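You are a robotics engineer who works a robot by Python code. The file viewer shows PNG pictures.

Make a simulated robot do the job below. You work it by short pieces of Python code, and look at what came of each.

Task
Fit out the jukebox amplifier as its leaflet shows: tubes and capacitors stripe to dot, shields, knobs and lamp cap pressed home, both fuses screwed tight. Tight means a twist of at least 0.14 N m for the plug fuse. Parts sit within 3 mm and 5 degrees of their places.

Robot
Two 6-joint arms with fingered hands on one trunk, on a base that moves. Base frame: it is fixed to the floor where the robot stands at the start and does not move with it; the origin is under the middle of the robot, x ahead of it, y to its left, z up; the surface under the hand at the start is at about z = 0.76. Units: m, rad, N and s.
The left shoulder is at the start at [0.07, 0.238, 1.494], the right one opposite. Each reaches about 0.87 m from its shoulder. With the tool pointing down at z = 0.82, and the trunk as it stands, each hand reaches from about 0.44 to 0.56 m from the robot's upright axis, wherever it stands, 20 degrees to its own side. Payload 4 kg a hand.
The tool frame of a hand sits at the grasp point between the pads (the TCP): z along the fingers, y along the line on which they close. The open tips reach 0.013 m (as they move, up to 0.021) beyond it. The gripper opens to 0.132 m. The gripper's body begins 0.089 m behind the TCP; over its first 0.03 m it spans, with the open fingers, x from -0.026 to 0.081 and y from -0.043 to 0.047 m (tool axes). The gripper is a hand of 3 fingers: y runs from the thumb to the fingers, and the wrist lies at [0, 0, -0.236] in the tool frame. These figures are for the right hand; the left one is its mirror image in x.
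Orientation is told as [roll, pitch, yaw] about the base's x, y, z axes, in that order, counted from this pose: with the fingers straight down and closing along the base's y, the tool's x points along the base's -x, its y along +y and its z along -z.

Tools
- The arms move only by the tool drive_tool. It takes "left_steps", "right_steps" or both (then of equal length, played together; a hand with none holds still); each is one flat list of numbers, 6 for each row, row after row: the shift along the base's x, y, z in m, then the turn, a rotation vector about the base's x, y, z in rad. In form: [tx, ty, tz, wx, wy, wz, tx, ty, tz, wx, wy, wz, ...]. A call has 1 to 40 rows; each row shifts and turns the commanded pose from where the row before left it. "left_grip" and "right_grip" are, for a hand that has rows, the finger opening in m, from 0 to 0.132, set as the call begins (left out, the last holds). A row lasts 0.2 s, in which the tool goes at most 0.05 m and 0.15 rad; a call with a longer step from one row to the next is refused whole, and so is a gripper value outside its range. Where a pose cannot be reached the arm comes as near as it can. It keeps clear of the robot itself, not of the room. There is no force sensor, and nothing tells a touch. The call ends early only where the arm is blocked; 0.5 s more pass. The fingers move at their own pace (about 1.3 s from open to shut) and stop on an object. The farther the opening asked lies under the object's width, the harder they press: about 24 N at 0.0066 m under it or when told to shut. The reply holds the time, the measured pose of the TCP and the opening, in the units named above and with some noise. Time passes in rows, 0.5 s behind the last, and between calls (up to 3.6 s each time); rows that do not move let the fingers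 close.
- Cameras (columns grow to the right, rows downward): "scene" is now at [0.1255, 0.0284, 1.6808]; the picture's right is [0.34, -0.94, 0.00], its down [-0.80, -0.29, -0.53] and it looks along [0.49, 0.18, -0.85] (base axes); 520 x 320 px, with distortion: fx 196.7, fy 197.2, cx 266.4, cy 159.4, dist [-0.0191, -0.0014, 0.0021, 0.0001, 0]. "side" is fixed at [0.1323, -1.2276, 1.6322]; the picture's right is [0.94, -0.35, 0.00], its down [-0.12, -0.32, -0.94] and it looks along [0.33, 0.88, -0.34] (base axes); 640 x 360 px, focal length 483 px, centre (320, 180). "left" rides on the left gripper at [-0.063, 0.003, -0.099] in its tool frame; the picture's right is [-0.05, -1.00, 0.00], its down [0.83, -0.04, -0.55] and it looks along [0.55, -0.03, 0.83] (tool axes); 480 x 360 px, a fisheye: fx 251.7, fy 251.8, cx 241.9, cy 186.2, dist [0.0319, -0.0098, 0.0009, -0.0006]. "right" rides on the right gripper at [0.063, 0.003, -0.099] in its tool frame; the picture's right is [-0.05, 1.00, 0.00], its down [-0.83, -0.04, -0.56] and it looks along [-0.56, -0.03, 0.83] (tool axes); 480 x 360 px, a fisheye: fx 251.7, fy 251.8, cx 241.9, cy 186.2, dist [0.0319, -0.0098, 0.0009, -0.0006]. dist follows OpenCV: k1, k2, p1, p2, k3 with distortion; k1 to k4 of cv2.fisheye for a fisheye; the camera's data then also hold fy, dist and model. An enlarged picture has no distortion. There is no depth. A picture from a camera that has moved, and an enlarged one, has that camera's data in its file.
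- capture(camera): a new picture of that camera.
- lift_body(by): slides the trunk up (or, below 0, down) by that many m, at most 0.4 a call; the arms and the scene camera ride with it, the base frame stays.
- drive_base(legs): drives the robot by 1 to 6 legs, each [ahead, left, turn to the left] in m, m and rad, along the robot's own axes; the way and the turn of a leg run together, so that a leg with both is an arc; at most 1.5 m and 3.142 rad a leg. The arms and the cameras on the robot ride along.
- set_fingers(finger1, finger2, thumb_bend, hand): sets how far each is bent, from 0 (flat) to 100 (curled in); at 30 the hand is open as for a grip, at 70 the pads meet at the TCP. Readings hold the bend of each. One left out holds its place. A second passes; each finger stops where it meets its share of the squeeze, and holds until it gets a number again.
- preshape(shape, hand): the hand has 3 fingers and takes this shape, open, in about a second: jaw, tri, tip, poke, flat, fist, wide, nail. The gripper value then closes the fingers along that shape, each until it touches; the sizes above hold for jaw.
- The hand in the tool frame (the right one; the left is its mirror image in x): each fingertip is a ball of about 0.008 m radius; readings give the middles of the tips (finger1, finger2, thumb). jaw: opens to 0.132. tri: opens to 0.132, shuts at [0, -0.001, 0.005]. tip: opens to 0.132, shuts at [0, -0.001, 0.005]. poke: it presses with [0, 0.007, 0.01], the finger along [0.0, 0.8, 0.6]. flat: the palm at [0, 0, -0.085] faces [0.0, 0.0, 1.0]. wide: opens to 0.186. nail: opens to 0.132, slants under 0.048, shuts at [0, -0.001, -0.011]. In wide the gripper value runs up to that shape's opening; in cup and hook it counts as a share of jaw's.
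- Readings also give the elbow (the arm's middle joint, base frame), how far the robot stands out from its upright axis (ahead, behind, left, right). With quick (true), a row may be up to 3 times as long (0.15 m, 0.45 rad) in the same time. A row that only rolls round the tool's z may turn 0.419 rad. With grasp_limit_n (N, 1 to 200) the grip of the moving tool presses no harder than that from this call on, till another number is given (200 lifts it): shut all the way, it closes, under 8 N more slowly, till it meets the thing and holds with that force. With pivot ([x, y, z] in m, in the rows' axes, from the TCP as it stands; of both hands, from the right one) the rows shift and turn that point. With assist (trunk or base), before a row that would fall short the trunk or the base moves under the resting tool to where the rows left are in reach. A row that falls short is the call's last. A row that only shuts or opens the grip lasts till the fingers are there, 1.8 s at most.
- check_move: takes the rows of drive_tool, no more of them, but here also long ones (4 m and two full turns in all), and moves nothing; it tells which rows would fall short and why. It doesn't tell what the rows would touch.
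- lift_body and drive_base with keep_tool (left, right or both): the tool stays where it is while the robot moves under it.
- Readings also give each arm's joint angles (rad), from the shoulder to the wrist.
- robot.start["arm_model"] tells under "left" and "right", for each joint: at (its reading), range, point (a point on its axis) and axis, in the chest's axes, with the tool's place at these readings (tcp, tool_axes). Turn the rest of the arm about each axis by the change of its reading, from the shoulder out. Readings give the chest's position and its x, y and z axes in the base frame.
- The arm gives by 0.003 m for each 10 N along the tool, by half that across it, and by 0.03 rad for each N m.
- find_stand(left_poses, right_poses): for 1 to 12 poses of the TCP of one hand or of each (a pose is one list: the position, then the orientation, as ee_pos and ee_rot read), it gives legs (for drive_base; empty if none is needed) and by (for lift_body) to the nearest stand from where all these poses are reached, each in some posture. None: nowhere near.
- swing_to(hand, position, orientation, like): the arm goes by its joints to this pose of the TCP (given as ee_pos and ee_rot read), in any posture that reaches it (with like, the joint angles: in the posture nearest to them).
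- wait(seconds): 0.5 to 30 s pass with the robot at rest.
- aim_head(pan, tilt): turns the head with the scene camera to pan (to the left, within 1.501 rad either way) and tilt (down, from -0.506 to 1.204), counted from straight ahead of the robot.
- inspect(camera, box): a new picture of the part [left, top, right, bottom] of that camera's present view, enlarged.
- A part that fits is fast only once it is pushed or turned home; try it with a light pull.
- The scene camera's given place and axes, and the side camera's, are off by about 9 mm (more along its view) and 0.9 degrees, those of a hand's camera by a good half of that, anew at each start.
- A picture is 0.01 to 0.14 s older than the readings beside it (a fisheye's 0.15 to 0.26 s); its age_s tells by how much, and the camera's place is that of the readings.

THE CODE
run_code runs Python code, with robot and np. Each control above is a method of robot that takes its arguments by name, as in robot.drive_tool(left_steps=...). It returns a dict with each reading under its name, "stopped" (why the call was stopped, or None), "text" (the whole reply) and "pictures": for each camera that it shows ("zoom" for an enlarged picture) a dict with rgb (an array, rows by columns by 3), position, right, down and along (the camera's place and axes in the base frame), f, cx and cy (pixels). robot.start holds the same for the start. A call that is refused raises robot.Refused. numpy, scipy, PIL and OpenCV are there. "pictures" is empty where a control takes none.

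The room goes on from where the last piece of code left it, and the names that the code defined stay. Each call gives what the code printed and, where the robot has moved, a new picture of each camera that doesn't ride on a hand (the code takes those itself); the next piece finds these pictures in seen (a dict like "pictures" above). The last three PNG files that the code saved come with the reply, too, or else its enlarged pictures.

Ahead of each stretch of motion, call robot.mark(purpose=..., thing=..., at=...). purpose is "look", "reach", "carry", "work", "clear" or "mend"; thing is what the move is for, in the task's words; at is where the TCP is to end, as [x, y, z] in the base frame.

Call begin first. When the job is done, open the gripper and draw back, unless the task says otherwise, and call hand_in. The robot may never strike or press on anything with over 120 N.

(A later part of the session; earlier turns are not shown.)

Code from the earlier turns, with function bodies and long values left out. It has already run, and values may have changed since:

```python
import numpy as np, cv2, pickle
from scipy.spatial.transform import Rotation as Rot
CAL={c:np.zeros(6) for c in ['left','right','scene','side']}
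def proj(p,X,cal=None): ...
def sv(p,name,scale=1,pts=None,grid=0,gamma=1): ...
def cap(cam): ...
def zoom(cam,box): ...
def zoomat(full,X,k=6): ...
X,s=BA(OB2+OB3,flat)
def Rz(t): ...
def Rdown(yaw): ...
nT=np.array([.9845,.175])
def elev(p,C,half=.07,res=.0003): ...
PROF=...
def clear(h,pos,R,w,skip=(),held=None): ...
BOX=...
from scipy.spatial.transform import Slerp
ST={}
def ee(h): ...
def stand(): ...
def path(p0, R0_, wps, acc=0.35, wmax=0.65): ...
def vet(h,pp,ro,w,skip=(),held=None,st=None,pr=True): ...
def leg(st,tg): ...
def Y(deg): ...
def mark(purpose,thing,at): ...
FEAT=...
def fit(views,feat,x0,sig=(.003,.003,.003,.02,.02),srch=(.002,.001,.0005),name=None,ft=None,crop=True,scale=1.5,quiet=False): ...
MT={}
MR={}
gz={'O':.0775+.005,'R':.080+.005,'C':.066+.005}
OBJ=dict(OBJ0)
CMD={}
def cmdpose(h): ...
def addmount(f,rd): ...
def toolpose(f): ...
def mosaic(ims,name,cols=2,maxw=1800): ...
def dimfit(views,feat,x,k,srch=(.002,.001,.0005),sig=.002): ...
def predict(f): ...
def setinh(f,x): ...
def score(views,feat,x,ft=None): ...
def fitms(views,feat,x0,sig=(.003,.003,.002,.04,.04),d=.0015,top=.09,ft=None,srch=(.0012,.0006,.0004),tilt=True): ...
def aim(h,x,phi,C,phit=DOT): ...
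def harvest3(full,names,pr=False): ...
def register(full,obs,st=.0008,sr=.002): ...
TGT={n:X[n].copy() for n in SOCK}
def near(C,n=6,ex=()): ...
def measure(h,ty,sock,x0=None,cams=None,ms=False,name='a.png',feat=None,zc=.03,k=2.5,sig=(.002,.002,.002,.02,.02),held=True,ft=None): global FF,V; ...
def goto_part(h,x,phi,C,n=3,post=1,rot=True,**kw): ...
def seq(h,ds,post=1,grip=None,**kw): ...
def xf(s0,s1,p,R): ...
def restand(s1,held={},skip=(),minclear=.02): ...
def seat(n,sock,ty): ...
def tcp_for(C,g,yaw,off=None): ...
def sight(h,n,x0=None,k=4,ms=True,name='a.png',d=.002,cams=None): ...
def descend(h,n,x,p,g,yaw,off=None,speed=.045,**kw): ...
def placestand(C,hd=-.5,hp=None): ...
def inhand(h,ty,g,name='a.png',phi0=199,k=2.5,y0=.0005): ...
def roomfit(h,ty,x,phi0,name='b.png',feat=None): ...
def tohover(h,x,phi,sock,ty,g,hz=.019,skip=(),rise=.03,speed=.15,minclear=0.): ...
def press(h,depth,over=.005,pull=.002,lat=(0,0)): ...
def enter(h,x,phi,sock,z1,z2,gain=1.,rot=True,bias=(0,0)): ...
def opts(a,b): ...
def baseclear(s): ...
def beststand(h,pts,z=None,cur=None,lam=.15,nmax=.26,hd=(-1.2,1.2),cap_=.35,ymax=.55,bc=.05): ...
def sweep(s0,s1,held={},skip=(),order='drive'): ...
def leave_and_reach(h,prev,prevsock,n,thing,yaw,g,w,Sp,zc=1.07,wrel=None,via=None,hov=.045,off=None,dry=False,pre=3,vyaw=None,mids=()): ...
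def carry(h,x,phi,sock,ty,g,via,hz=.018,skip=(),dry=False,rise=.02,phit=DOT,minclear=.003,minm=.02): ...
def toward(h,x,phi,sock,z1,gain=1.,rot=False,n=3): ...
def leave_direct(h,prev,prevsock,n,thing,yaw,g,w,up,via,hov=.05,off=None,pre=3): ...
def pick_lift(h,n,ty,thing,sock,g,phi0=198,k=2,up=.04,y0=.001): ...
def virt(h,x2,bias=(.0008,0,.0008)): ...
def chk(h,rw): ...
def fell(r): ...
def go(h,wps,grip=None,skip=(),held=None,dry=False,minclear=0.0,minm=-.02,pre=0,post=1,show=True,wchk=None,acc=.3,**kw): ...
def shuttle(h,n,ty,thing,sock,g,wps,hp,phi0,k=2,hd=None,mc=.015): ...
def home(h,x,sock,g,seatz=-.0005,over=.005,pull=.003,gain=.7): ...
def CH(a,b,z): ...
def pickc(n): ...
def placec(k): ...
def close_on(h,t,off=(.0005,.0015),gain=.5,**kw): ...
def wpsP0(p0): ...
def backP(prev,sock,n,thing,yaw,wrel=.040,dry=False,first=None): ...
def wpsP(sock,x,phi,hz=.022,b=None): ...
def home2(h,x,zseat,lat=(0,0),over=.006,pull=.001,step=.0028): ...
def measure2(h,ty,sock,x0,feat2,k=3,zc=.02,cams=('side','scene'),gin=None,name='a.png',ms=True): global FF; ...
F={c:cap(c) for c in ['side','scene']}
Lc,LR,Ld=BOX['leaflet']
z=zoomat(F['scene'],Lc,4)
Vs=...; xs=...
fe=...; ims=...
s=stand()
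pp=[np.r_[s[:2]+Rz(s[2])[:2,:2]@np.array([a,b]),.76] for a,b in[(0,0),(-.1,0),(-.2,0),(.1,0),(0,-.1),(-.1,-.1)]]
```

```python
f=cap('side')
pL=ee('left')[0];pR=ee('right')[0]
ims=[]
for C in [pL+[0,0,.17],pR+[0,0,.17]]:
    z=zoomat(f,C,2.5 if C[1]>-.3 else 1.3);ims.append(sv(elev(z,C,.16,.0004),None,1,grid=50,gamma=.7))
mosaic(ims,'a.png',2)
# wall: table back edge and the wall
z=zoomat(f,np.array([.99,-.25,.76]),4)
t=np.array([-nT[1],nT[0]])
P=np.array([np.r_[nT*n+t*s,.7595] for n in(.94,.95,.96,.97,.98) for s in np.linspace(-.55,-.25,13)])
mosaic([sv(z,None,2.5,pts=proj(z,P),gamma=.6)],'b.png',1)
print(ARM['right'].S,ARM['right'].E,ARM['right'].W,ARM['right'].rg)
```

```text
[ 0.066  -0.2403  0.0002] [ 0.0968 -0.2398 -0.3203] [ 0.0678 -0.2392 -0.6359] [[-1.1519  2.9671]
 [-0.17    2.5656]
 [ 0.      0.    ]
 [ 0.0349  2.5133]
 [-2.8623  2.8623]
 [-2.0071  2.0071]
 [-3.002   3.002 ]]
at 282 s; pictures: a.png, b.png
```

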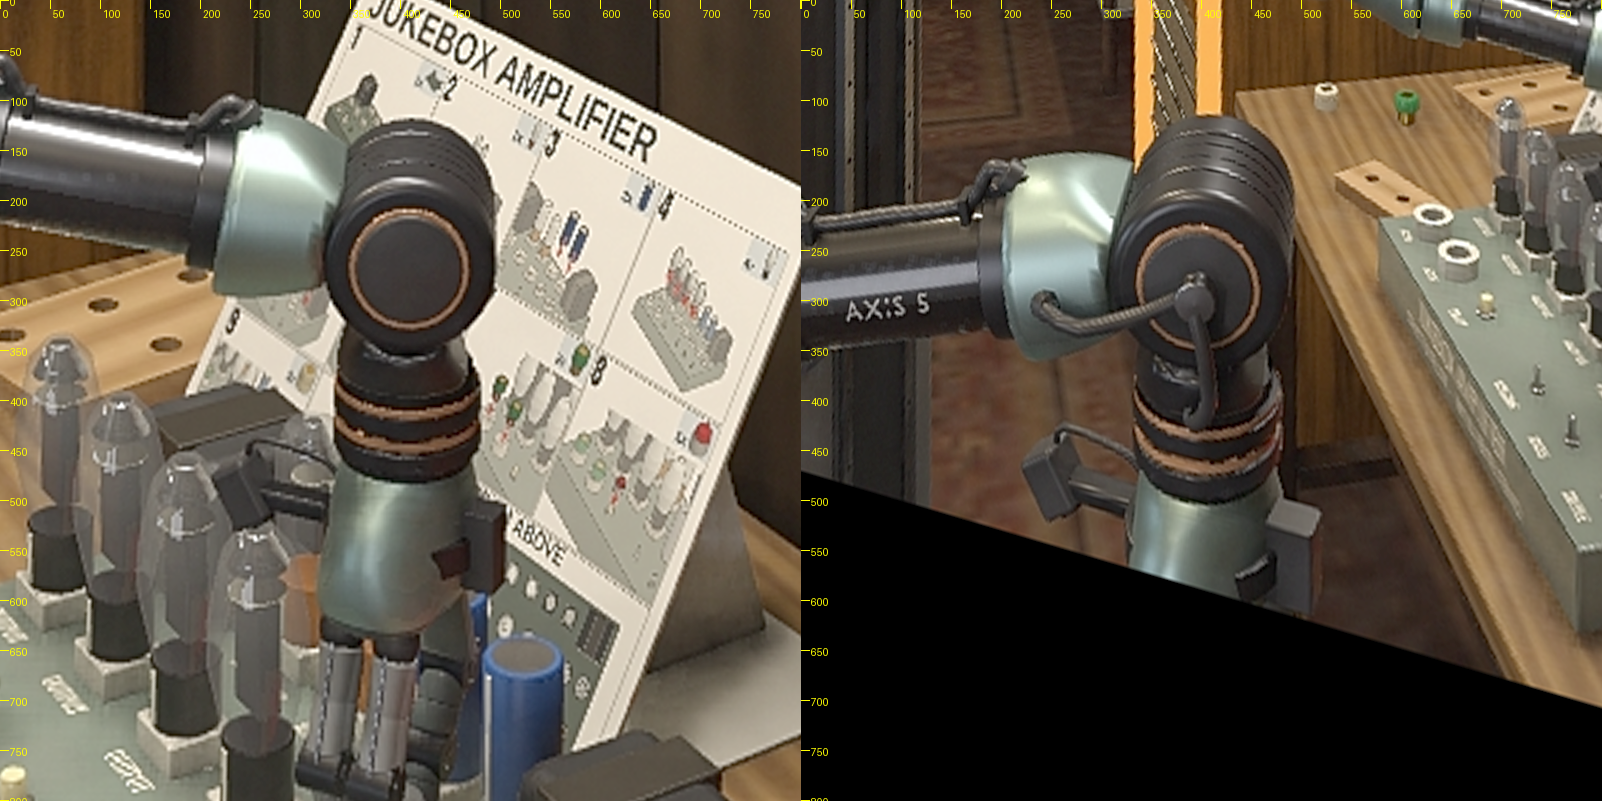

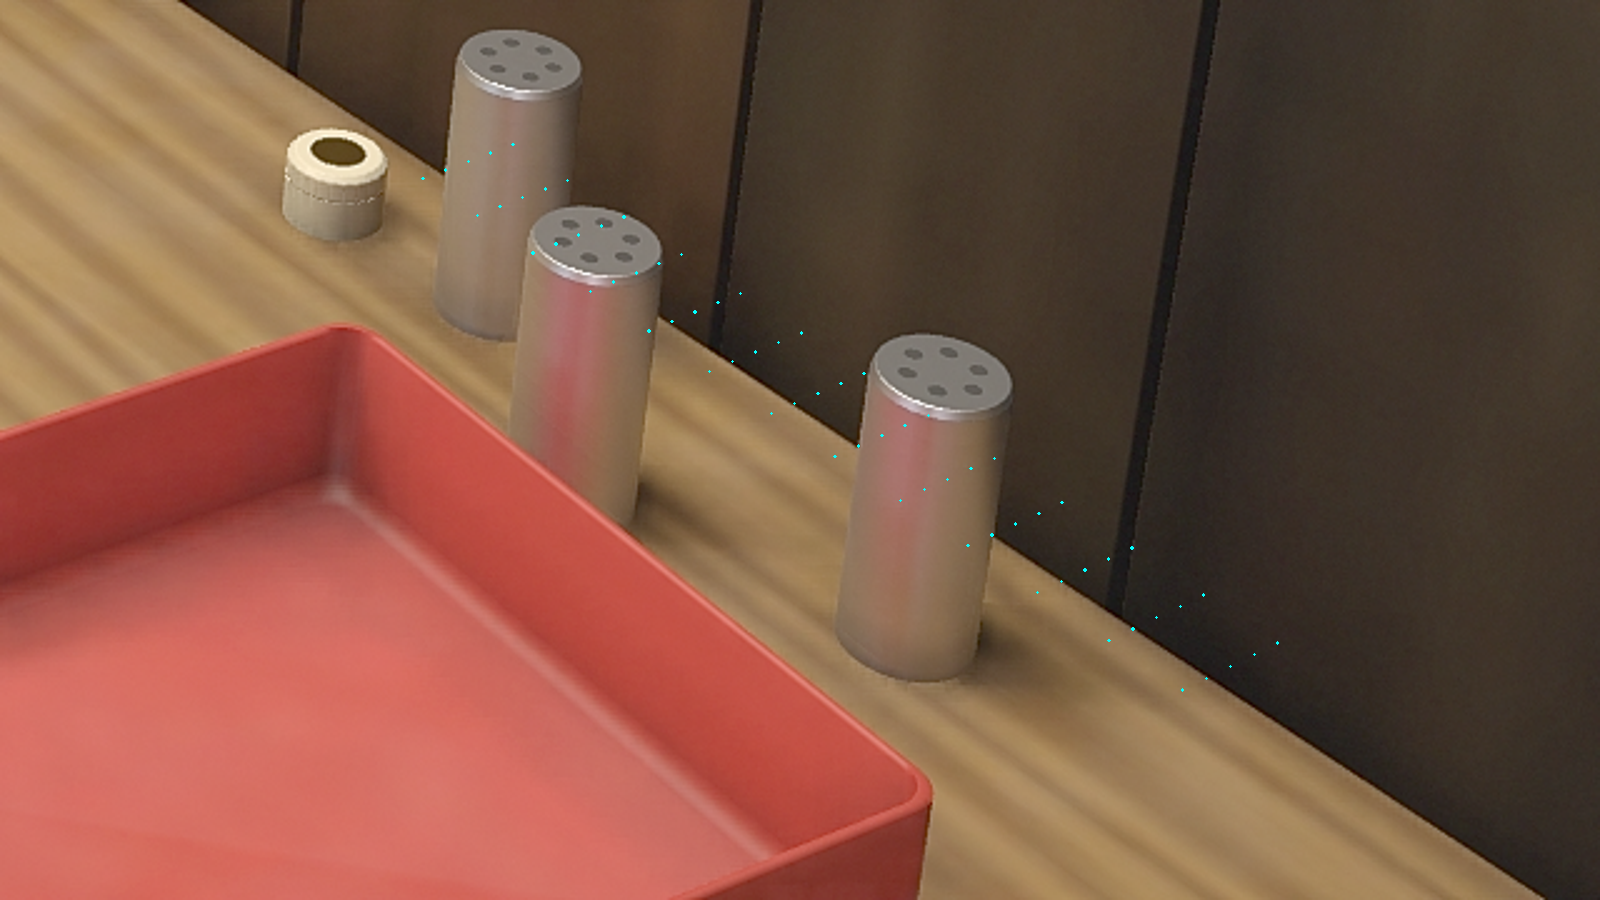

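```python
PROF['S']=([0,.0895],[.019,.019])
for k in ['P1','P2','P3']: TGT['S'+k[1]]=np.r_[TGT[k][:2],.830]
sv_=dict(OBJ);gS=.079;yw=np.arange(-100,181,10)
for done in [(),('S1',),('S2',),('S3',),('S1','S2'),('S1','S3'),('S2','S3')]:
    OBJ.clear();OBJ.update(sv_);OBJ.update({'i'+k:('S',TGT[k]) for k in done})
    for k in ['S1','S2','S3']:
        if k not in done:
            c=[min(clear('right',TGT[k]+[0,0,gS+q],Y(y),.050,skip=('iP'+k[1],'sP'+k[1]))[0] for q in(0,.02)) for y in yw]
            print(done,k,' '.join('%d:%.0f'%(y,q*1000) for y,q in zip(yw,c)))
OBJ.clear();OBJ.update(sv_)
for n in ['sh0','sh1','sh2']:
    print(n,[(y,)+tuple((lambda c:(round(c[0]*1000),c[1]))(clear('right',OBJ[n][1]+[0,0,gS],Y(y),.058,skip=(n,)))) for y in(-30,-10,10,30,50)])
print(CAL,MT,MR)
```

```text
() S1 -100:14 -90:17 -80:14 -70:14 -60:17 -50:12 -40:4 -30:-3 -20:-9 -10:-16 0:-18 10:-13 20:-18 30:-17 40:-10 50:-4 60:3 70:11 80:16 90:15 100:17 110:21 120:23 130:17 140:11 150:6 160:2 170:-6 180:-13
() S2 -100:1 -90:3 -80:1 -70:-0 -60:3 -50:9 -40:11 -30:6 -20:3 -10:-0 0:0 10:1 20:1 30:-0 40:2 50:6 60:9 70:5 80:3 90:1 100:3 110:8 120:15 130:17 140:11 150:6 160:3 170:-0 180:0
() S3 -100:-1 -90:-1 -80:0 -70:-1 -60:-1 -50:-0 -40:2 -30:5 -20:3 -10:-0 0:0 10:4 20:0 30:-0 40:2 50:6 60:9 70:5 80:3 90:1 100:0 110:1 120:2 130:5 140:8 150:13 160:12 170:7 180:3
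('S1',) S2 -100:1 -90:3 -80:1 -70:-0 -60:3 -50:9 -40:4 -30:-3 -20:-9 -10:-11 0:-11 10:-8 20:-11 30:-11 40:-10 50:-4 60:3 70:5 80:3 90:1 100:3 110:8 120:15 130:17 140:11 150:6 160:1 170:-5 180:-10
('S1',) S3 -100:-1 -90:-1 -80:0 -70:-1 -60:-1 -50:-0 -40:2 -30:5 -20:3 -10:-0 0:0 10:4 20:0 30:-0 40:2 50:6 60:9 70:5 80:3 90:1 100:0 110:1 120:2 130:5 140:8 150:13 160:12 170:7 180:3
('S2',) S1 -100:14 -90:17 -80:14 -70:14 -60:17 -50:12 -40:4 -30:-3 -20:-9 -10:-16 0:-18 10:-13 20:-18 30:-17 40:-10 50:-4 60:3 70:11 80:16 90:15 100:17 110:21 120:17 130:11 140:4 150:-3 160:-9 170:-11 180:-13
('S2',) S3 -100:-1 -90:-1 -80:0 -70:-1 -60:-1 -50:-0 -40:2 -30:-3 -20:-9 -10:-11 0:-11 10:-8 20:-11 30:-11 40:-10 50:-4 60:3 70:5 80:3 90:1 100:0 110:1 120:2 130:5 140:8 150:9 160:1 170:-5 180:-10
('S3',) S1 -100:14 -90:17 -80:14 -70:14 -60:17 -50:12 -40:4 -30:-3 -20:-9 -10:-16 0:-18 10:-13 20:-18 30:-17 40:-10 50:-4 60:3 70:11 80:16 90:15 100:17 110:21 120:23 130:17 140:11 150:6 160:2 170:-6 180:-13
('S3',) S2 -100:1 -90:3 -80:1 -70:-0 -60:3 -50:9 -40:11 -30:6 -20:1 -10:-5 0:-10 10:-11 20:-10 30:-5 40:0 50:6 60:9 70:5 80:3 90:1 100:3 110:8 120:15 130:11 140:4 150:-3 160:-9 170:-11 180:-11
('S1', 'S2') S3 -100:-1 -90:-1 -80:0 -70:-1 -60:-1 -50:-0 -40:2 -30:-3 -20:-9 -10:-11 0:-11 10:-8 20:-11 30:-11 40:-10 50:-4 60:3 70:5 80:3 90:1 100:0 110:1 120:2 130:5 140:8 150:9 160:1 170:-5 180:-10
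('S1', 'S3') S2 -100:1 -90:3 -80:1 -70:-0 -60:3 -50:9 -40:4 -30:-3 -20:-9 -10:-11 0:-11 10:-11 20:-11 30:-11 40:-10 50:-4 60:3 70:5 80:3 90:1 100:3 110:8 120:15 130:11 140:4 150:-3 160:-9 170:-11 180:-11
('S2', 'S3') S1 -100:14 -90:17 -80:14 -70:14 -60:17 -50:12 -40:4 -30:-3 -20:-9 -10:-16 0:-18 10:-13 20:-18 30:-17 40:-10 50:-4 60:3 70:11 80:16 90:15 100:17 110:21 120:17 130:11 140:4 150:-3 160:-9 170:-11 180:-13
sh0 [(-30, 3, 'wall'), (-10, 8, 'wall'), (10, 8, 'wall'), (30, 8, 'wall'), (50, 8, 'wall')]
sh1 [(-30, 23, 'sh0'), (-10, 23, 'sh0'), (10, 27, 'sh0'), (30, 27, 'sh2'), (50, 20, 'tray')]
sh2 [(-30, 20, 'wall'), (-10, 25, 'wall'), (10, 25, 'wall'), (30, 25, 'wall'), (50, 25, 'wall')]
{'left': array([-0.0015, -0.0035,  0.0088, -0.0081, -0.0054,  0.0019]), 'right': array([-0.0012, -0.0024,  0.0052, -0.0029, -0.0042, -0.0037]), 'scene': array([ 0.0049,  0.0084, -0.0007,  0.0032, -0.0135,  0.0139]), 'side': array([ 0.0008, -0.0019,  0.001 , -0.0094, -0.0007,  0.0018])} {'left': array([-0.0625,  0.0029, -0.0991]), 'right': array([ 0.0623,  0.0035, -0.0999])} {'left': array([[-0.0528,  0.8306,  0.5544],
       [-0.9986, -0.0443, -0.0286],
       [ 0.0008, -0.5552,  0.8317]]), 'right': array([[-0.0512, -0.8308, -0.5542],
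       [ 0.9987, -0.042 , -0.0294],
       [ 0.0012, -0.5549,  0.8319]])}
at 282 s; pictures: none, as the robot has not moved
```

```python
gS=.085;gz['S']=gS
def Yt(yaw,tilt): return Y(yaw)@Rot.from_rotvec([0,np.radians(tilt),0]).as_matrix()
# sign check: wrist (tool -z) should go to the camera side (+x tool for the right hand)
print((Yt(10,-5)@[0,0,-.236]).round(3))
PL_S={'sh0':('S1',10,-5,-55),'sh1':('S2',10,0,-50),'sh2':('S3',35,0,145)}
def carryS_w(n,p0,R0,ph,Rh):
    sl=Slerp([0,1],Rot.from_matrix([R0,Rh]));d=ph-p0
    return [(p0+[0,0,.015],None,.05),(p0+[-.03,0,.095],None,.15,.03),(np.r_[p0[:2]+.5*d[:2],1.03],sl(.6).as_matrix(),.2,.06),(ph+[.008,0,.022],Rh,.17,.015),(ph,None,.05)]
def testS(s,pr=True):
    out=[];sv_=dict(OBJ)
    for n,(k,yp,tl,ye) in PL_S.items():
        pg=OBJ[n][1]+[0,0,gS];ph=TGT[k]+[0,0,gS+.088]
        pp,ro=path(pg,Yt(yp,tl),carryS_w(n,pg,Yt(yp,tl),ph,Yt(ye,tl))+[(TGT[k]+[0,0,gS-.005],None,.1)],.3)
        out.append(vet('right',pp,ro,.04,(n,'table','iP'+k[1],'sP'+k[1],'chassis'),('S',gS),st=s,pr=pr))
        OBJ.pop(n);OBJ['i'+k]=('S',TGT[k])
    OBJ.clear();OBJ.update(sv_);return out
pts=[np.r_[OBJ[n][1][:2],.845]+([-.02,0,0] if n=='sh0' else 0) for n in['sh0','sh1','sh2']]+[np.r_[OBJ[n][1][:2]-[.03,0],.935] for n in['sh0','sh1','sh2']]+[np.r_[TGT[k][:2],z] for k in['P1','P3'] for z in(.91,1.02)]
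Sr,m=beststand('right',pts,hd=(.8,1.75));print(Sr,m,baseclear(Sr))
testS(Sr)
```

```text
[-0.02  -0.004  0.235]
[ 0.238 -0.345  1.338  1.495] 0.048 0.05444836504625723
rows 26 margins [ 0.85 -0.01  0.06  1.93  0.01  1.87] clear 4.7 mm iC2 row 15
rows 25 margins [ 0.15 -0.51  0.29  1.47  0.09  1.98] clear 9.9 mm tr2 row 25
rows 30 margins [-0.07 -1.66  0.05  0.93  0.07  0.28] clear 12.3 mm iS2 row 30
at 282 s; pictures: none, as the robot has not moved
```

```python
def ptsS(n,k,by=0.,tl=0):
    a=OBJ[n][1];b=TGT[k];o=np.array([-.236*np.sin(np.radians(tl)),0,0])
    return [np.r_[a[:2],.845]+o,np.r_[a[:2]+[-.02,.01],.93]+o,np.r_[a[:2]+.35*(b[:2]-a[:2])+[0,by],.975],np.r_[a[:2]+.6*(b[:2]-a[:2])+[0,by],1.025],np.r_[b[:2],1.01],np.r_[b[:2],.91]]
for n,k in [('sh0','S1'),('sh1','S2'),('sh2','S3')]:
    for by in(0,.05):
        s,m=beststand('right',ptsS(n,k,by,5 if n=='sh0' else 0),hd=(0,1.75));print(n,k,by,s,m)
s,m=beststand('right',sum([ptsS(n,k,.04,5 if n=='sh0' else 0) for n,k in [('sh0','S1'),('sh1','S2'),('sh2','S3')]],[]),hd=(0,1.75));print(s,m)
```

```text
sh0 S1 0 [ 0.228 -0.27   1.316  1.495] 0.144
sh0 S1 0.05 [ 0.227 -0.222  1.304  1.495] 0.197
sh1 S2 0 [ 0.207 -0.242  1.123  1.495] 0.168
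sh1 S2 0.05 [ 0.208 -0.245  1.205  1.495] 0.204
sh2 S3 0 [ 0.236 -0.396  1.252  1.482] 0.082
sh2 S3 0.05 [ 0.244 -0.359  1.276  1.489] 0.136
[ 0.228 -0.399  1.304  1.46 ] -0.001
at 282 s; pictures: none, as the robot has not moved
```

```python
def carryS_w(n,p0,R0,ph,Rh,by=.05):
    sl=Slerp([0,1],Rot.from_matrix([R0,Rh]));d=(ph-p0)[:2]
    return [(p0+[0,0,.015],None,.05),(p0+[-.02,.008,.088],None,.15,.03),(np.r_[p0[:2]+.35*d+[0,by],.985],sl(.3).as_matrix(),.2,.05),(np.r_[p0[:2]+.62*d+[0,by],1.035],sl(.7).as_matrix(),.2,.05),(ph+[.01,.003,.024],Rh,.17,.015),(ph,None,.05)]
S01,m=beststand('right',ptsS('sh0','S1',.05,5)+ptsS('sh1','S2',.05),hd=(0,1.75));print(S01,m,baseclear(S01))
testS(S01);S2_=np.array([.244,-.359,1.276,1.494]);print();testS(S2_)
s=stand();pk=np.r_[s[:2]+Rz(s[2])[:2,:2]@[.40,.40],1.08];print(pk)
p0=CMD['left'][0]
wl=[(p0+[0,0,.03],None,.09),(p0+[-.004,-.002,.062],None,.15,.02),(CH(-70,-90,1.02),Y(-215),.2,.05),(pk,Y(-160),.2)]
pp,ro=go('left',wl,grip=.04,skip=('iP2',),dry=True)
sv2=CMD['left'];CMD['left']=(pp[-1],ro[-1].as_matrix());print(sweep(s,S01),leg(s,S01));CMD['left']=sv2
```

```text
[ 0.236 -0.321  1.363  1.495] 0.12 0.0672459291454754
rows 26 margins [ 0.86  0.06  0.11  1.85 -0.    1.9 ] clear 7.0 mm iC2 row 15
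rows 25 margins [ 0.27 -0.06  0.23  1.47  0.13  1.96] clear 9.9 mm tr2 row 25
rows 29 margins [-0.15 -1.28  0.02  0.58  0.05  0.34] clear 12.3 mm iS2 row 29

rows 26 margins [ 1.1  -0.12  0.02  2.14  0.01  1.85] clear 7.0 mm iC2 row 15
rows 25 margins [0.8  0.01 0.37 1.81 0.05 2.  ] clear 9.9 mm tr2 row 25
rows 29 margins [0.45 0.04 0.1  1.48 0.09 0.16] clear 12.3 mm iS2 row 29
[0.4588 0.0823 1.08  ]
rows 16 margins [1.12 0.22 0.43 2.07 0.06 0.99] clear 12.9 mm iP3 row 0
  base clear 67 mm
  sweep left 104 mm iO3
  sweep right 151 mm leaflet
0.0672459291454753 [0.20431340798666517, -0.35240880465730845, 1.763]
at 282 s; pictures: scene, side
```

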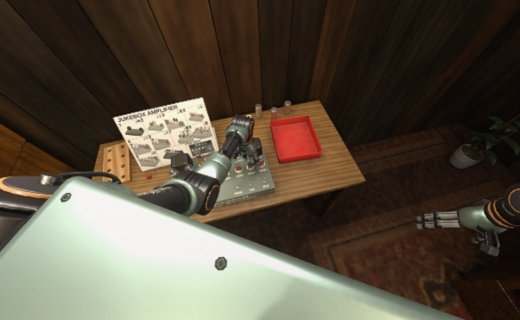

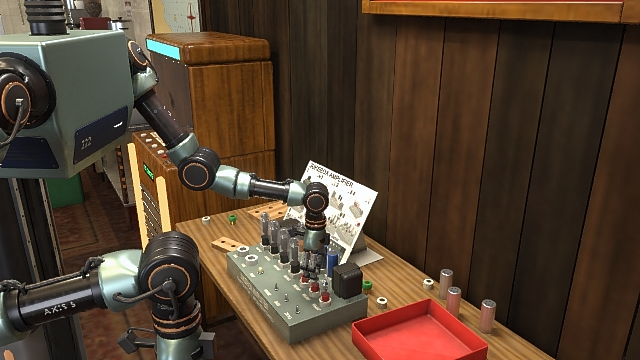

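```python
PL_S={'sh0':('S1',10,-5,115),'sh1':('S2',25,0,125),'sh2':('S3',35,0,145)}
def carryS_w(n,p0,R0,ph,Rh,by=.05):
    sl=Slerp([0,1],Rot.from_matrix([R0,Rh]));d=(ph-p0)[:2]
    return [(p0+[0,0,.015],None,.05),(p0+[-.02,.008,.085],None,.15,.03),(np.r_[p0[:2]+.35*d+[0,by],.975],sl(.3).as_matrix(),.2,.05),(np.r_[p0[:2]+.62*d+[0,by],1.033],sl(.7).as_matrix(),.2,.04),(ph+[.012,.003,.022],Rh,.17,.015),(ph,None,.05)]
def pathS(n,by=.05):
    k,yp,tl,ye=PL_S[n];pg=OBJ[n][1]+[0,0,gS];ph=TGT[k]+[0,0,gS+.087]
    return path(pg,Yt(yp,tl),carryS_w(n,pg,Yt(yp,tl),ph,Yt(ye,tl),by)+[(TGT[k]+[0,0,gS-.005],None,.1)],.3)
def wristpts(pp,ro): return pp+np.array([r.as_matrix()@[0,0,-.236] for r in ro])-[0,0,.236]
def margS(s,h,paths):
    m=9
    for pp,ro in paths:
        for p_,r_ in zip(pp[::2],ro[::2]):
            mm=ARM[h].solve(s,p_[None],r_.as_matrix())[1];m=min(m,np.min(mm))
    return m
import time as _t;t0=_t.time();PS={n:pathS(n) for n in PL_S};print(margS(S01,'right',[PS['sh0']]),_t.time()-t0)
from scipy.optimize import minimize
def optS(h,paths,s0,nmax=.25,bc=.055,cap_=.3):
    f=lambda x:-min(cap_,margS(np.r_[x,s0[3]],h,paths))+10*max(0,x[:2]@nT-nmax)+10*max(0,bc-baseclear(np.r_[x,s0[3]]))
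    r=minimize(f,s0[:3],method='Nelder-Mead',options=dict(initial_simplex=s0[:3]+np.r_[np.zeros((1,3)),np.diag([.02,.04,.1])],maxfev=200,xatol=1e-3,fatol=1e-3));return np.r_[r.x,s0[3]].round(3),round(-r.fun,3)
print(optS('right',[PS['sh0']],np.array([.227,-.222,1.304,1.494])))
print(optS('right',[PS['sh1']],np.array([.208,-.245,1.205,1.494])))
print(optS('right',[PS['sh0'],PS['sh1']],np.array([.22,-.24,1.27,1.494])))
print(optS('right',[PS['sh2']],np.array([.244,-.359,1.276,1.494])))
print(optS('right',[PS['sh1'],PS['sh2']],np.array([.244,-.359,1.276,1.494])))
```

```text
0.11423163120620083 0.08881044387817383
(array([ 0.237, -0.274,  1.355,  1.494]), np.float64(0.215))
(array([ 0.205, -0.23 ,  1.17 ,  1.494]), np.float64(0.18))
(array([ 0.223, -0.235,  1.194,  1.494]), np.float64(0.114))
(array([ 0.245, -0.339,  1.241,  1.494]), np.float64(0.11))
(array([ 0.238, -0.354,  1.284,  1.494]), np.float64(0.058))
at 282 s; pictures: none, as the robot has not moved
```

```python
SA=np.array([.224,-.24,1.21,1.494])
CMD['right']=cmdpose('right')
sv2=CMD['left'];CMD['left']=(pp[-1],ro[-1].as_matrix());c=sweep(stand(),SA);CMD['left']=sv2;assert c>.04
mark('clear','third preamp tube',pk)
go('left',wl,grip=.04,pre=3,post=0,skip=('iP2',),show=False)
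mark('reach','first shield',OBJ['sh0'][1]+[0,0,gS])
restand(SA,minclear=.04)
print([round(margS(stand(),'right',[PS[n]]),3) for n in PS],baseclear(stand()),stand()[:2]@nT)
f=cap('right');mosaic([sv(f,None,2)],'a.png',1)
```

```text
base clear 72 mm
  sweep left 104 mm iO3
  sweep right 148 mm wall
rows 16 margins [1.12 0.22 0.43 2.07 0.06 0.99] clear 12.9 mm iP3 row 0
  base clear 72 mm
  sweep left 105 mm iO3
  sweep right 148 mm wall
stand [ 0.2241 -0.243   1.18    1.4941] wanted [ 0.224 -0.24   1.21   1.494]
t 291.7 left [0.0029 0.2736 1.0812] [ -0.23  -0.17 -68.93] w 0.0401 q [-0.05  0.8   0.    1.96  0.82 -1.79 -0.54] stand [ 0.2241 -0.243   1.18    1.4941]
   tips [[-0.0117, 0.0287, 0.0042], [0.012, 0.0271, 0.0052], [-0.0002, -0.03, 0.0039]] [58.0, 58.0, 58.0]
t 291.7 right [ 0.7643 -0.0323  1.0901] [ 0.11 -0.06 67.78] w 0.132 q [-0.05  0.88  0.    1.94  0.9  -1.75 -1.28] stand [ 0.2241 -0.243   1.18    1.4941]
   tips [[0.0114, 0.0746, 0.0054], [-0.0122, 0.0745, 0.005], [0.0001, -0.0752, 0.0045]] [30.0, 30.0, 30.0]
[np.float64(0.065), np.float64(0.152), np.float64(-0.957)] 0.0713965247436716 0.17810145
at 292 s; pictures: scene, side, a.png
```

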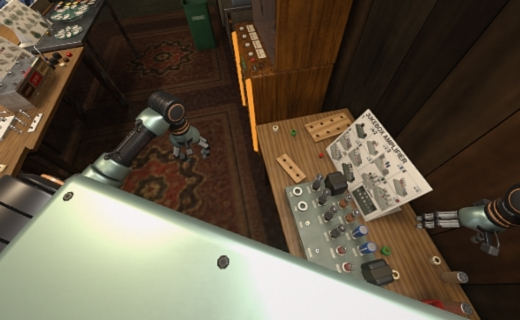

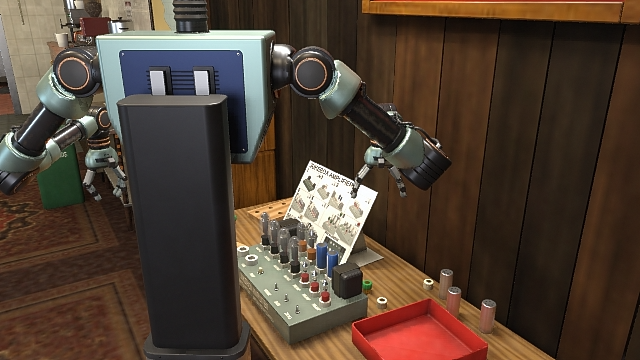

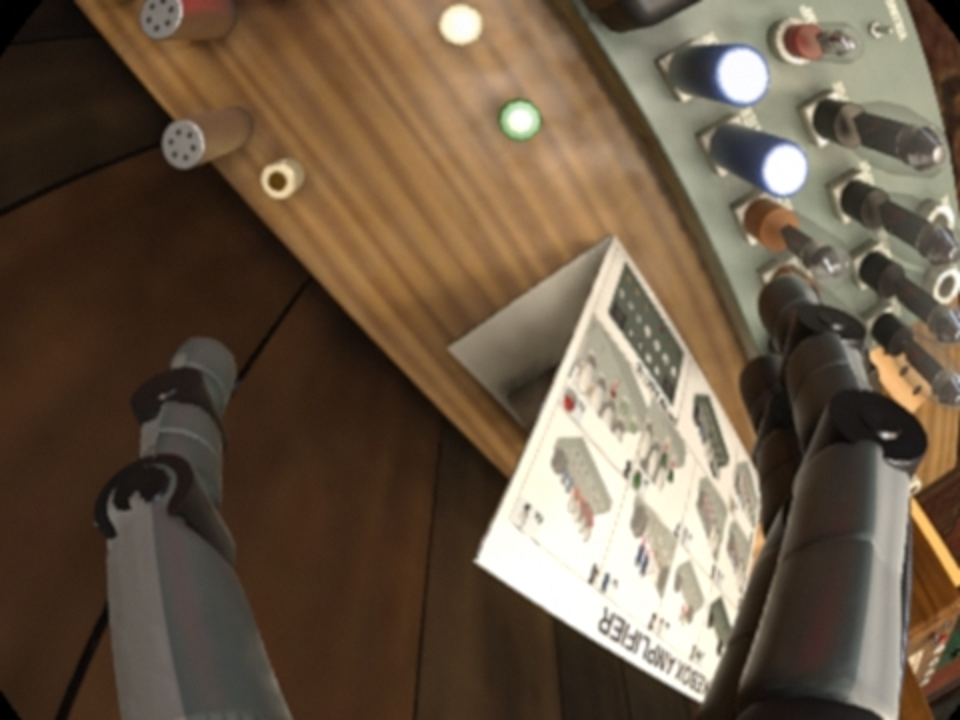

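```python
F={c:cap(c) for c in ['side','scene','right']}
t=np.array([-nT[1],nT[0]]);ims=[]
prof={}
for nw in(.95,.965,.98):
  for c in F:
    C=np.r_[nT*nw+t*(-.30),.88]
    z=zoomat(F[c],C,2 if c!='right' else 1.3)
    ss=np.arange(-.45,-.12,.0005);zz=np.arange(.86,.93,.002)
    P=np.array([[np.r_[nT*nw+t*s_,z_] for s_ in ss] for z_ in zz]);uv=proj(z,P.reshape(-1,3)).reshape(len(zz),len(ss),2).astype(np.float32)
    im=cv2.remap(z['rgb'],uv[...,0],uv[...,1],cv2.INTER_LINEAR).astype(float).mean(2);pr_=np.median(im,0)
    from scipy.ndimage import gaussian_filter1d as gf
    d=gf(pr_,3)/(gf(pr_,20)+1e-6);idx=[i for i in range(5,len(ss)-5) if d[i]==d[i-5:i+6].min() and d[i]<.8 and pr_[max(0,i-40):i+40].min()>0]
    print(nw,c,[(round(ss[i],4),round(d[i],2)) for i in idx])
pg=tcp_for(OBJ['sh0'][1],gS,10,off=(0,.0015))
w=[(np.array([.86,-.10,1.0]),Yt(25,-3),.2,.06),(pg+[-.004,0,.06],Yt(10,-5),.15,.02),(pg+[0,0,.035],None,.1)]
go('right',w,grip=.058,dry=True)
pp,ro=PS['sh0'];vet('right',pp,ro,.04,('sh0','table','iP1','sP1','chassis'),('S',gS))
```

```text
0.95 side [(np.float64(-0.367), np.float64(0.43)), (np.float64(-0.1755), np.float64(0.3))]
0.95 scene [(np.float64(-0.351), np.float64(0.51)), (np.float64(-0.162), np.float64(0.2))]
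0.95 right [(np.float64(-0.3495), np.float64(0.57)), (np.float64(-0.1675), np.float64(0.56))]
0.965 side [(np.float64(-0.3545), np.float64(0.41)), (np.float64(-0.16), np.float64(0.3))]
0.965 scene [(np.float64(-0.3545), np.float64(0.54)), (np.float64(-0.1625), np.float64(0.29)), (np.float64(-0.129), np.float64(0.75))]
0.965 right [(np.float64(-0.358), np.float64(0.54)), (np.float64(-0.164), np.float64(0.52))]
0.98 side [(np.float64(-0.342), np.float64(0.45)), (np.float64(-0.1445), np.float64(0.32))]
0.98 scene [(np.float64(-0.3585), np.float64(0.54)), (np.float64(-0.164), np.float64(0.48)), (np.float64(-0.1285), np.float64(0.8))]
0.98 right [(np.float64(-0.366), np.float64(0.52)), (np.float64(-0.213), np.float64(0.78)), (np.float64(-0.1605), np.float64(0.46))]
rows 15 margins [0.93 0.34 0.32 1.9  0.25 1.7 ] clear 22.1 mm sh0 row 15
rows 28 margins [0.75 0.06 0.1  1.99 0.15 0.55] clear 4.8 mm iC2 row 17
at 292 s; pictures: scene, side, 1398_zoom.png, 1399_zoom.png, 1400_zoom.png
```

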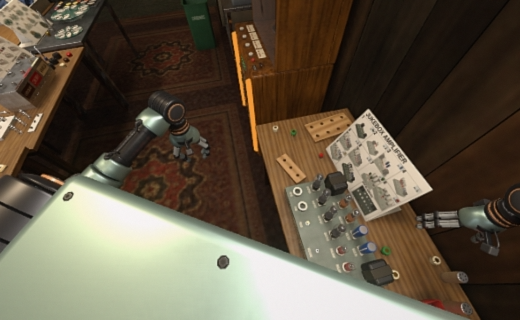

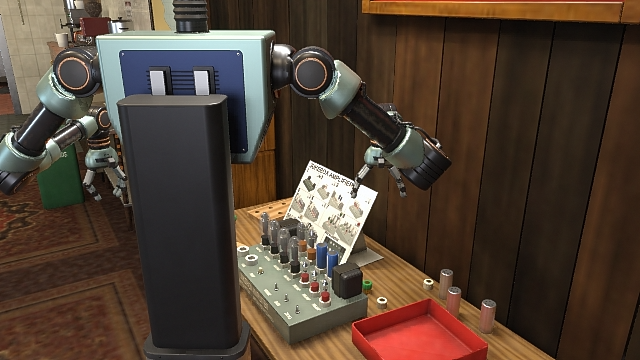

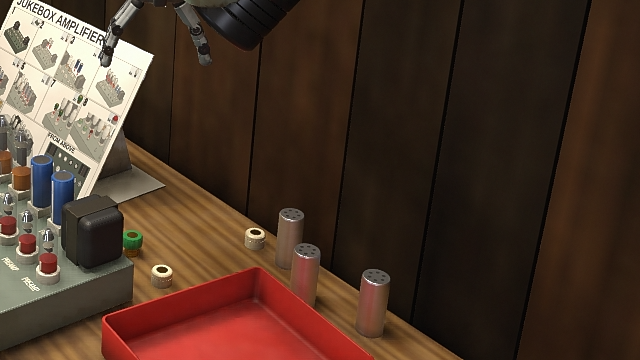

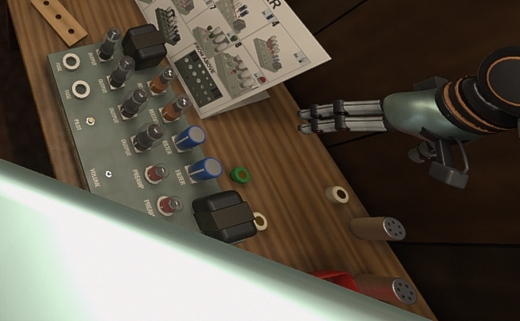

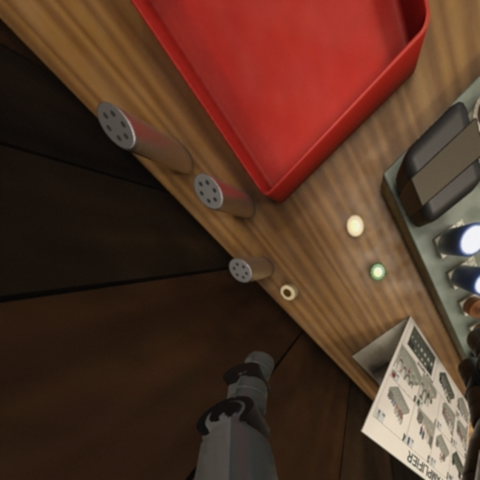

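```python
go('right',w,grip=.058,post=2,minclear=.01,minm=.05)
x,p,R,f=sight('right','sh0',k=2.5)
```

```text
rows 15 margins [0.93 0.34 0.32 1.9  0.25 1.7 ] clear 22.1 mm sh0 row 15
t 295.6 right [ 0.9488 -0.1541  0.8776] [-0.46 -4.81 10.2 ] w 0.0579 q [ 0.07  0.76  0.    0.85  0.82 -1.06 -1.07] stand [ 0.2242 -0.243   1.18    1.4944]
   tips [[0.0116, 0.037, 0.0055], [-0.0118, 0.0367, 0.0053], [0.0, -0.0392, 0.0037]] [53.0, 53.0, 52.0]
   err mm [-0.1  0.6 -1.9] rot deg [-0.48  0.1   0.16]
fit [ 0.9506 -0.1536  0.7592] tilt deg [ 0.02 -0.04] sd [0.09 0.07 0.18] [0.05 0.05] [('right', 66, 0.82)]
part in tool [ 10.19   1.03 115.72] tool [ 0.951  -0.1543  0.8753] cmd [ 0.9489 -0.1547  0.8795]
at 296 s; pictures: scene, side, a.png
```

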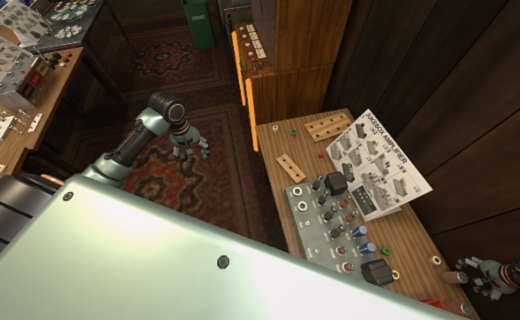

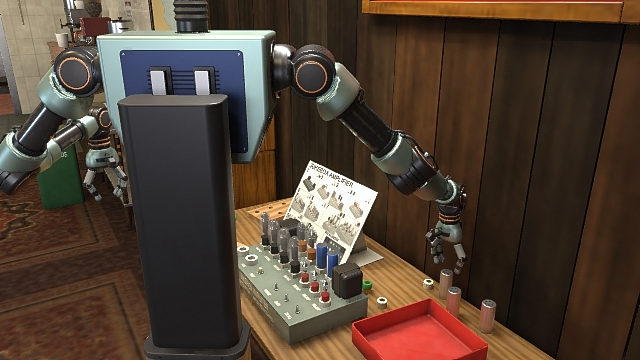

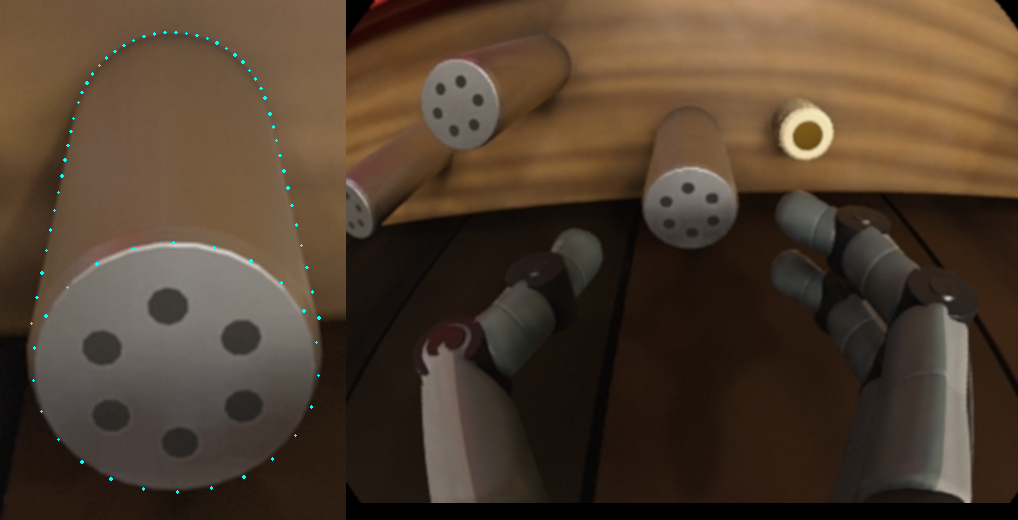

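```python
p0=CMD['right'][0];dz=ee('right')[0][2]-(.7595+gS)-.0005
go('right',[(p0+[0,-.0003,-dz],None,.05)],skip=('sh0',),post=2)
x,p,R,f=sight('right','sh0',x,k=2)
C=OBJ['sh0'][1]+[0,0,.085];F={c:cap(c) for c in['side','scene']}
mosaic([sv(elev(zoomat(F[c],C,6),C,.05,.00015),None,1,gamma=.7) for c in F],'b.png',2)
```

```text
rows 5 margins [1.24 0.59 0.11 2.05 0.65 1.78] clear 28.4 mm wall row 0
t 297.3 right [ 0.9486 -0.1559  0.8466] [-0.11 -4.87 10.2 ] w 0.0579 q [ 0.2   0.7   0.    0.61  0.77 -0.97 -1.19] stand [ 0.2242 -0.243   1.18    1.4944]
   tips [[0.0116, 0.037, 0.0055], [-0.0118, 0.0367, 0.0053], [0.0, -0.0392, 0.0037]] [53.0, 53.0, 52.0]
   err mm [-0.3 -0.9 -0.3] rot deg [-0.14  0.11  0.19]
fit [ 0.9489 -0.1549  0.7596] tilt deg [0.01 0.01] sd [0.09 0.07 0.15] [0.05 0.05] [('right', 67, 0.88)]
part in tool [ 7.78  0.74 86.15] tool [ 0.9493 -0.1553  0.8461] cmd [ 0.9489 -0.155   0.8469]
at 297 s; pictures: scene, side, a.png, b.png
```

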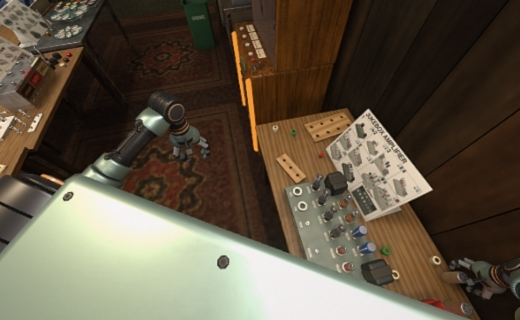

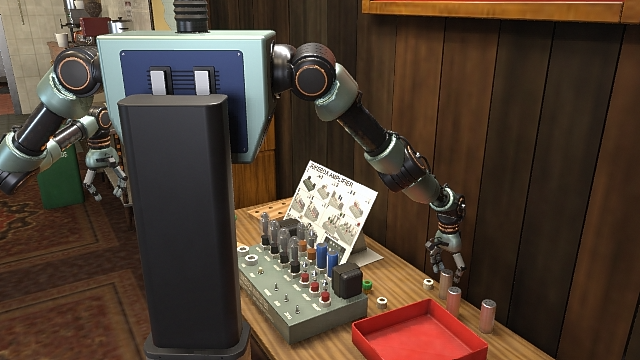

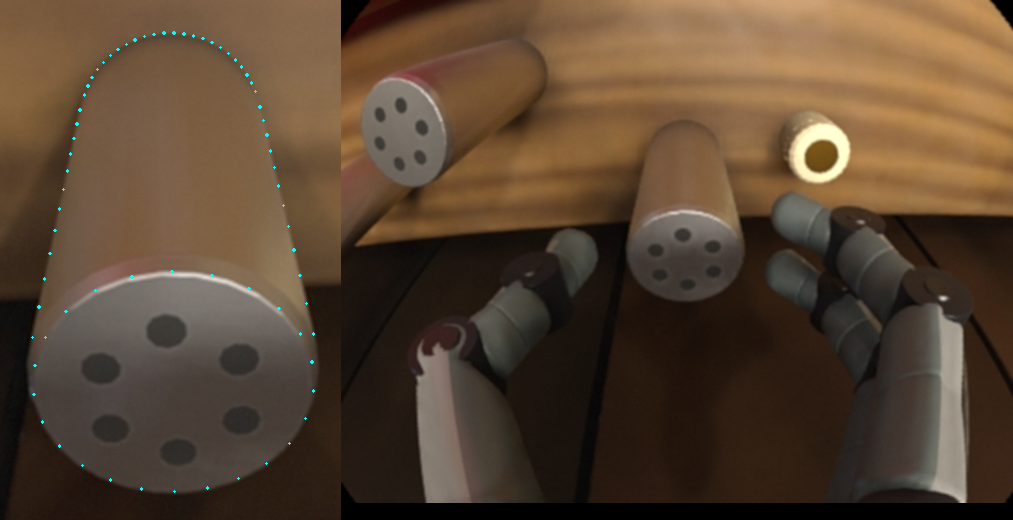

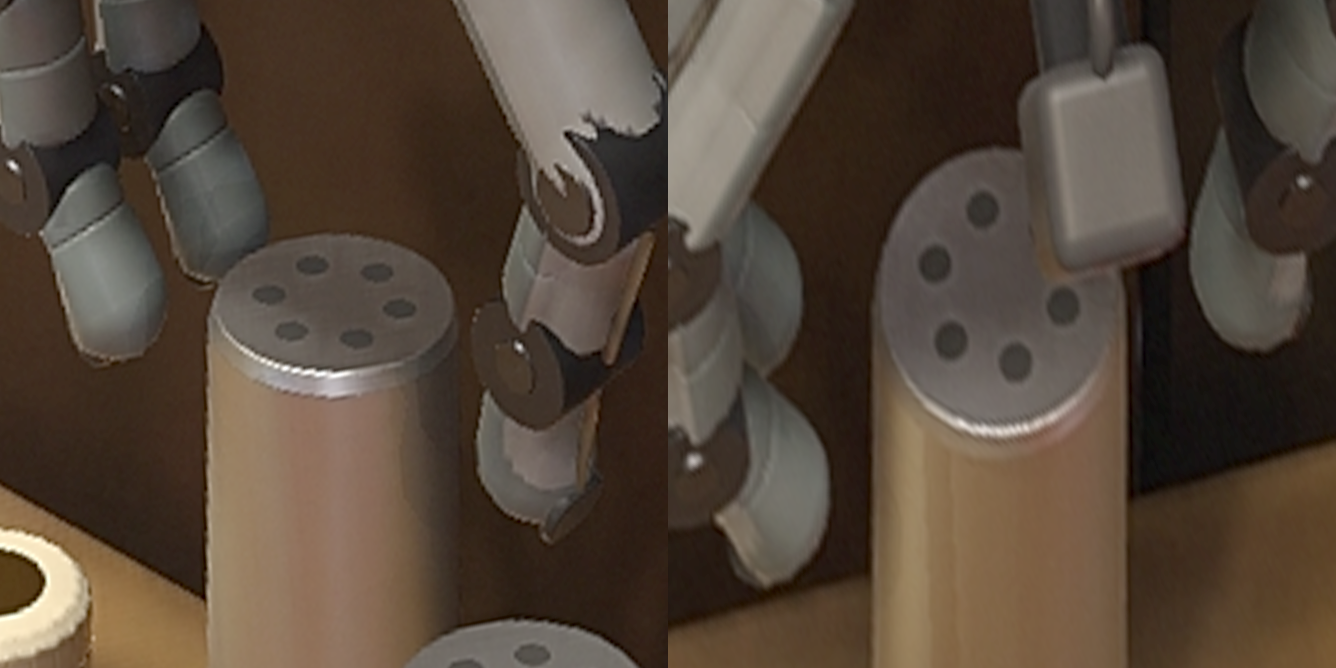

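```python
seq('right',[((0,.0003,-.002),1),((0,0,0),5)],post=0,grip=0.0)
mark('carry','first shield',TGT['S1']+[0,0,gS])
def inhand2(h,ty,x0,k=2,name='a.png',sig=(.002,.002,.002,.03,.03),zc=None):
    f=cap(h);z=zoomat(f,x0[:3]+[0,0,PROF[ty][0][-1]*.55 if zc is None else zc],k)
    x,ims=fitms([z],FEAT[ty],x0,sig=sig,srch=(.0015,.001,.0006,.0004));setinh(f,x)
    mosaic(ims+[sv(f,None,1.4)],name,2);return x
x=inhand2('right','S',np.r_[x[:3]+[0,0,.001],0,0])
x2,_=roomfit('right','S',np.r_[OBJ['sh0'][1]+[0,0,.001],x[3:]],0)
```

```text
t 299.0 right [ 0.9492 -0.1552  0.843 ] [-0.34 -4.81 10.14] w 0.0306 q [ 0.21  0.69  0.    0.59  0.77 -0.96 -1.2 ] stand [ 0.2242 -0.243   1.18    1.4943]
   tips [[0.0124, 0.0225, 0.005], [-0.0116, 0.0231, 0.0051], [-0.0002, -0.0242, 0.004]] [61.0, 61.0, 60.0]
   moved mm [ 0.6  0.7 -3.6] err [ 0.3 -0.5 -1.9] rot [-0.37  0.12  0.11]
fit [ 0.9487 -0.1548  0.7608] tilt deg [-1.55  0.09] sd [0.11 0.11 0.21] [0.1  0.09] [('right', 69, 0.91)]
in hand [ 7.05 -0.4  81.95] [-5.15  1.41]
fit [ 0.9489 -0.1543  0.7605] tilt deg [-2.    0.24] sd [0.18 0.14 0.15] [0.14 0.16] [('side', 55, 0.85), ('scene', 53, 0.51)]
room [ 0.9489 -0.1543  0.7605 -0.0349  0.0042] []
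at 299 s; pictures: scene, side, a.png, b.png
```

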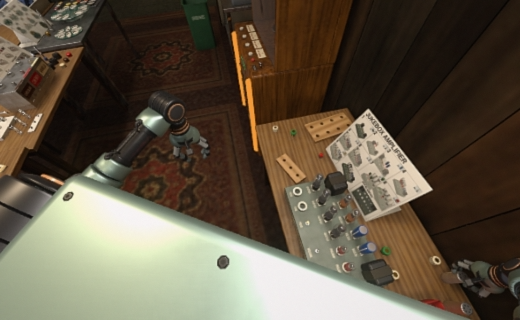

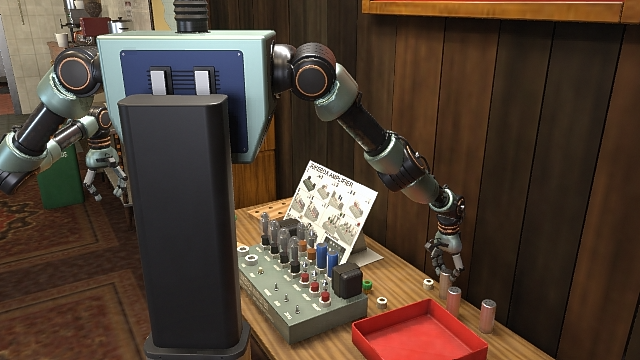

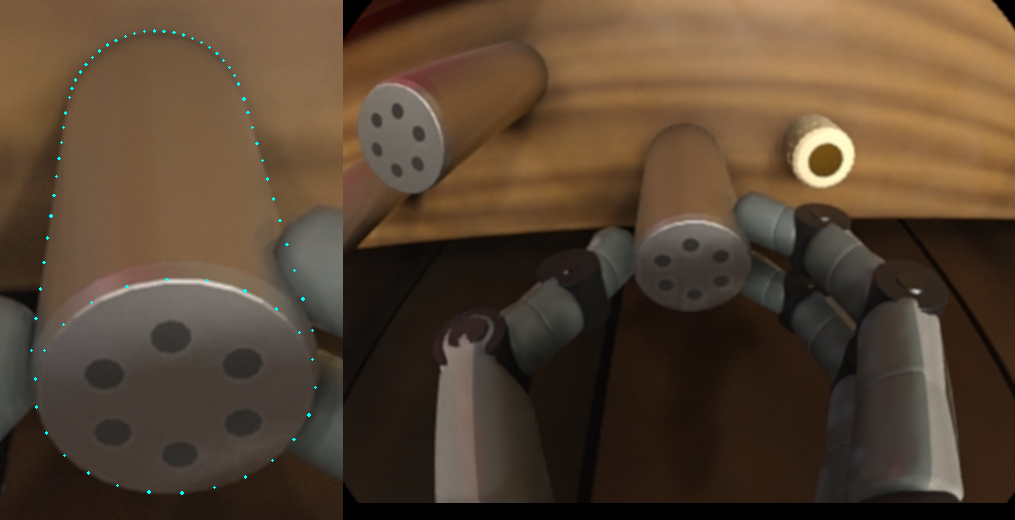

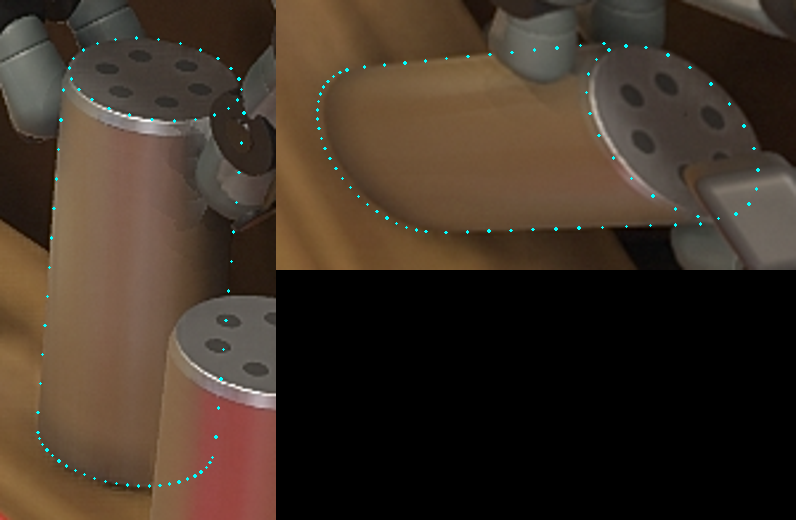

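```python
def carryS(n,x,dyaw,hz=.090,by=.06,dry=False,minm=.03):
    k=PL_S[n][0];p0,R0=CMD['right'];xv=virt('right',x,bias=(0,0,0));ph,Rh=aim('right',xv,0.,TGT[k]+[0,0,hz],dyaw)
    sl=Slerp([0,1],Rot.from_matrix([R0,Rh]));d=(ph-p0)[:2]
    w=[(p0+[0,0,.015],None,.05),(p0+[-.02,.01,.085],None,.15,.03),(np.r_[p0[:2]+.35*d+[0,by],.98],sl(.3).as_matrix(),.2,.05),(np.r_[p0[:2]+.62*d+[0,by*.85],1.038],sl(.7).as_matrix(),.2,.035),(ph+[.012,.003,.024],Rh,.17,.015),(ph,None,.05)]
    return go('right',w,skip=(n,'table','iP'+k[1],'sP'+k[1]),held=('S',gS-.013),post=2,dry=dry,minclear=.008,minm=minm)
xm=np.r_[x[:3],(x[3:]+x2[3:])/2]
carryS('sh0',xm,105,dry=True);
import collections
```

```text
rows 23 margins [0.78 0.11 0.1  1.99 0.14 0.59] clear 17.5 mm iO4 row 23
at 299 s; pictures: scene, side
```

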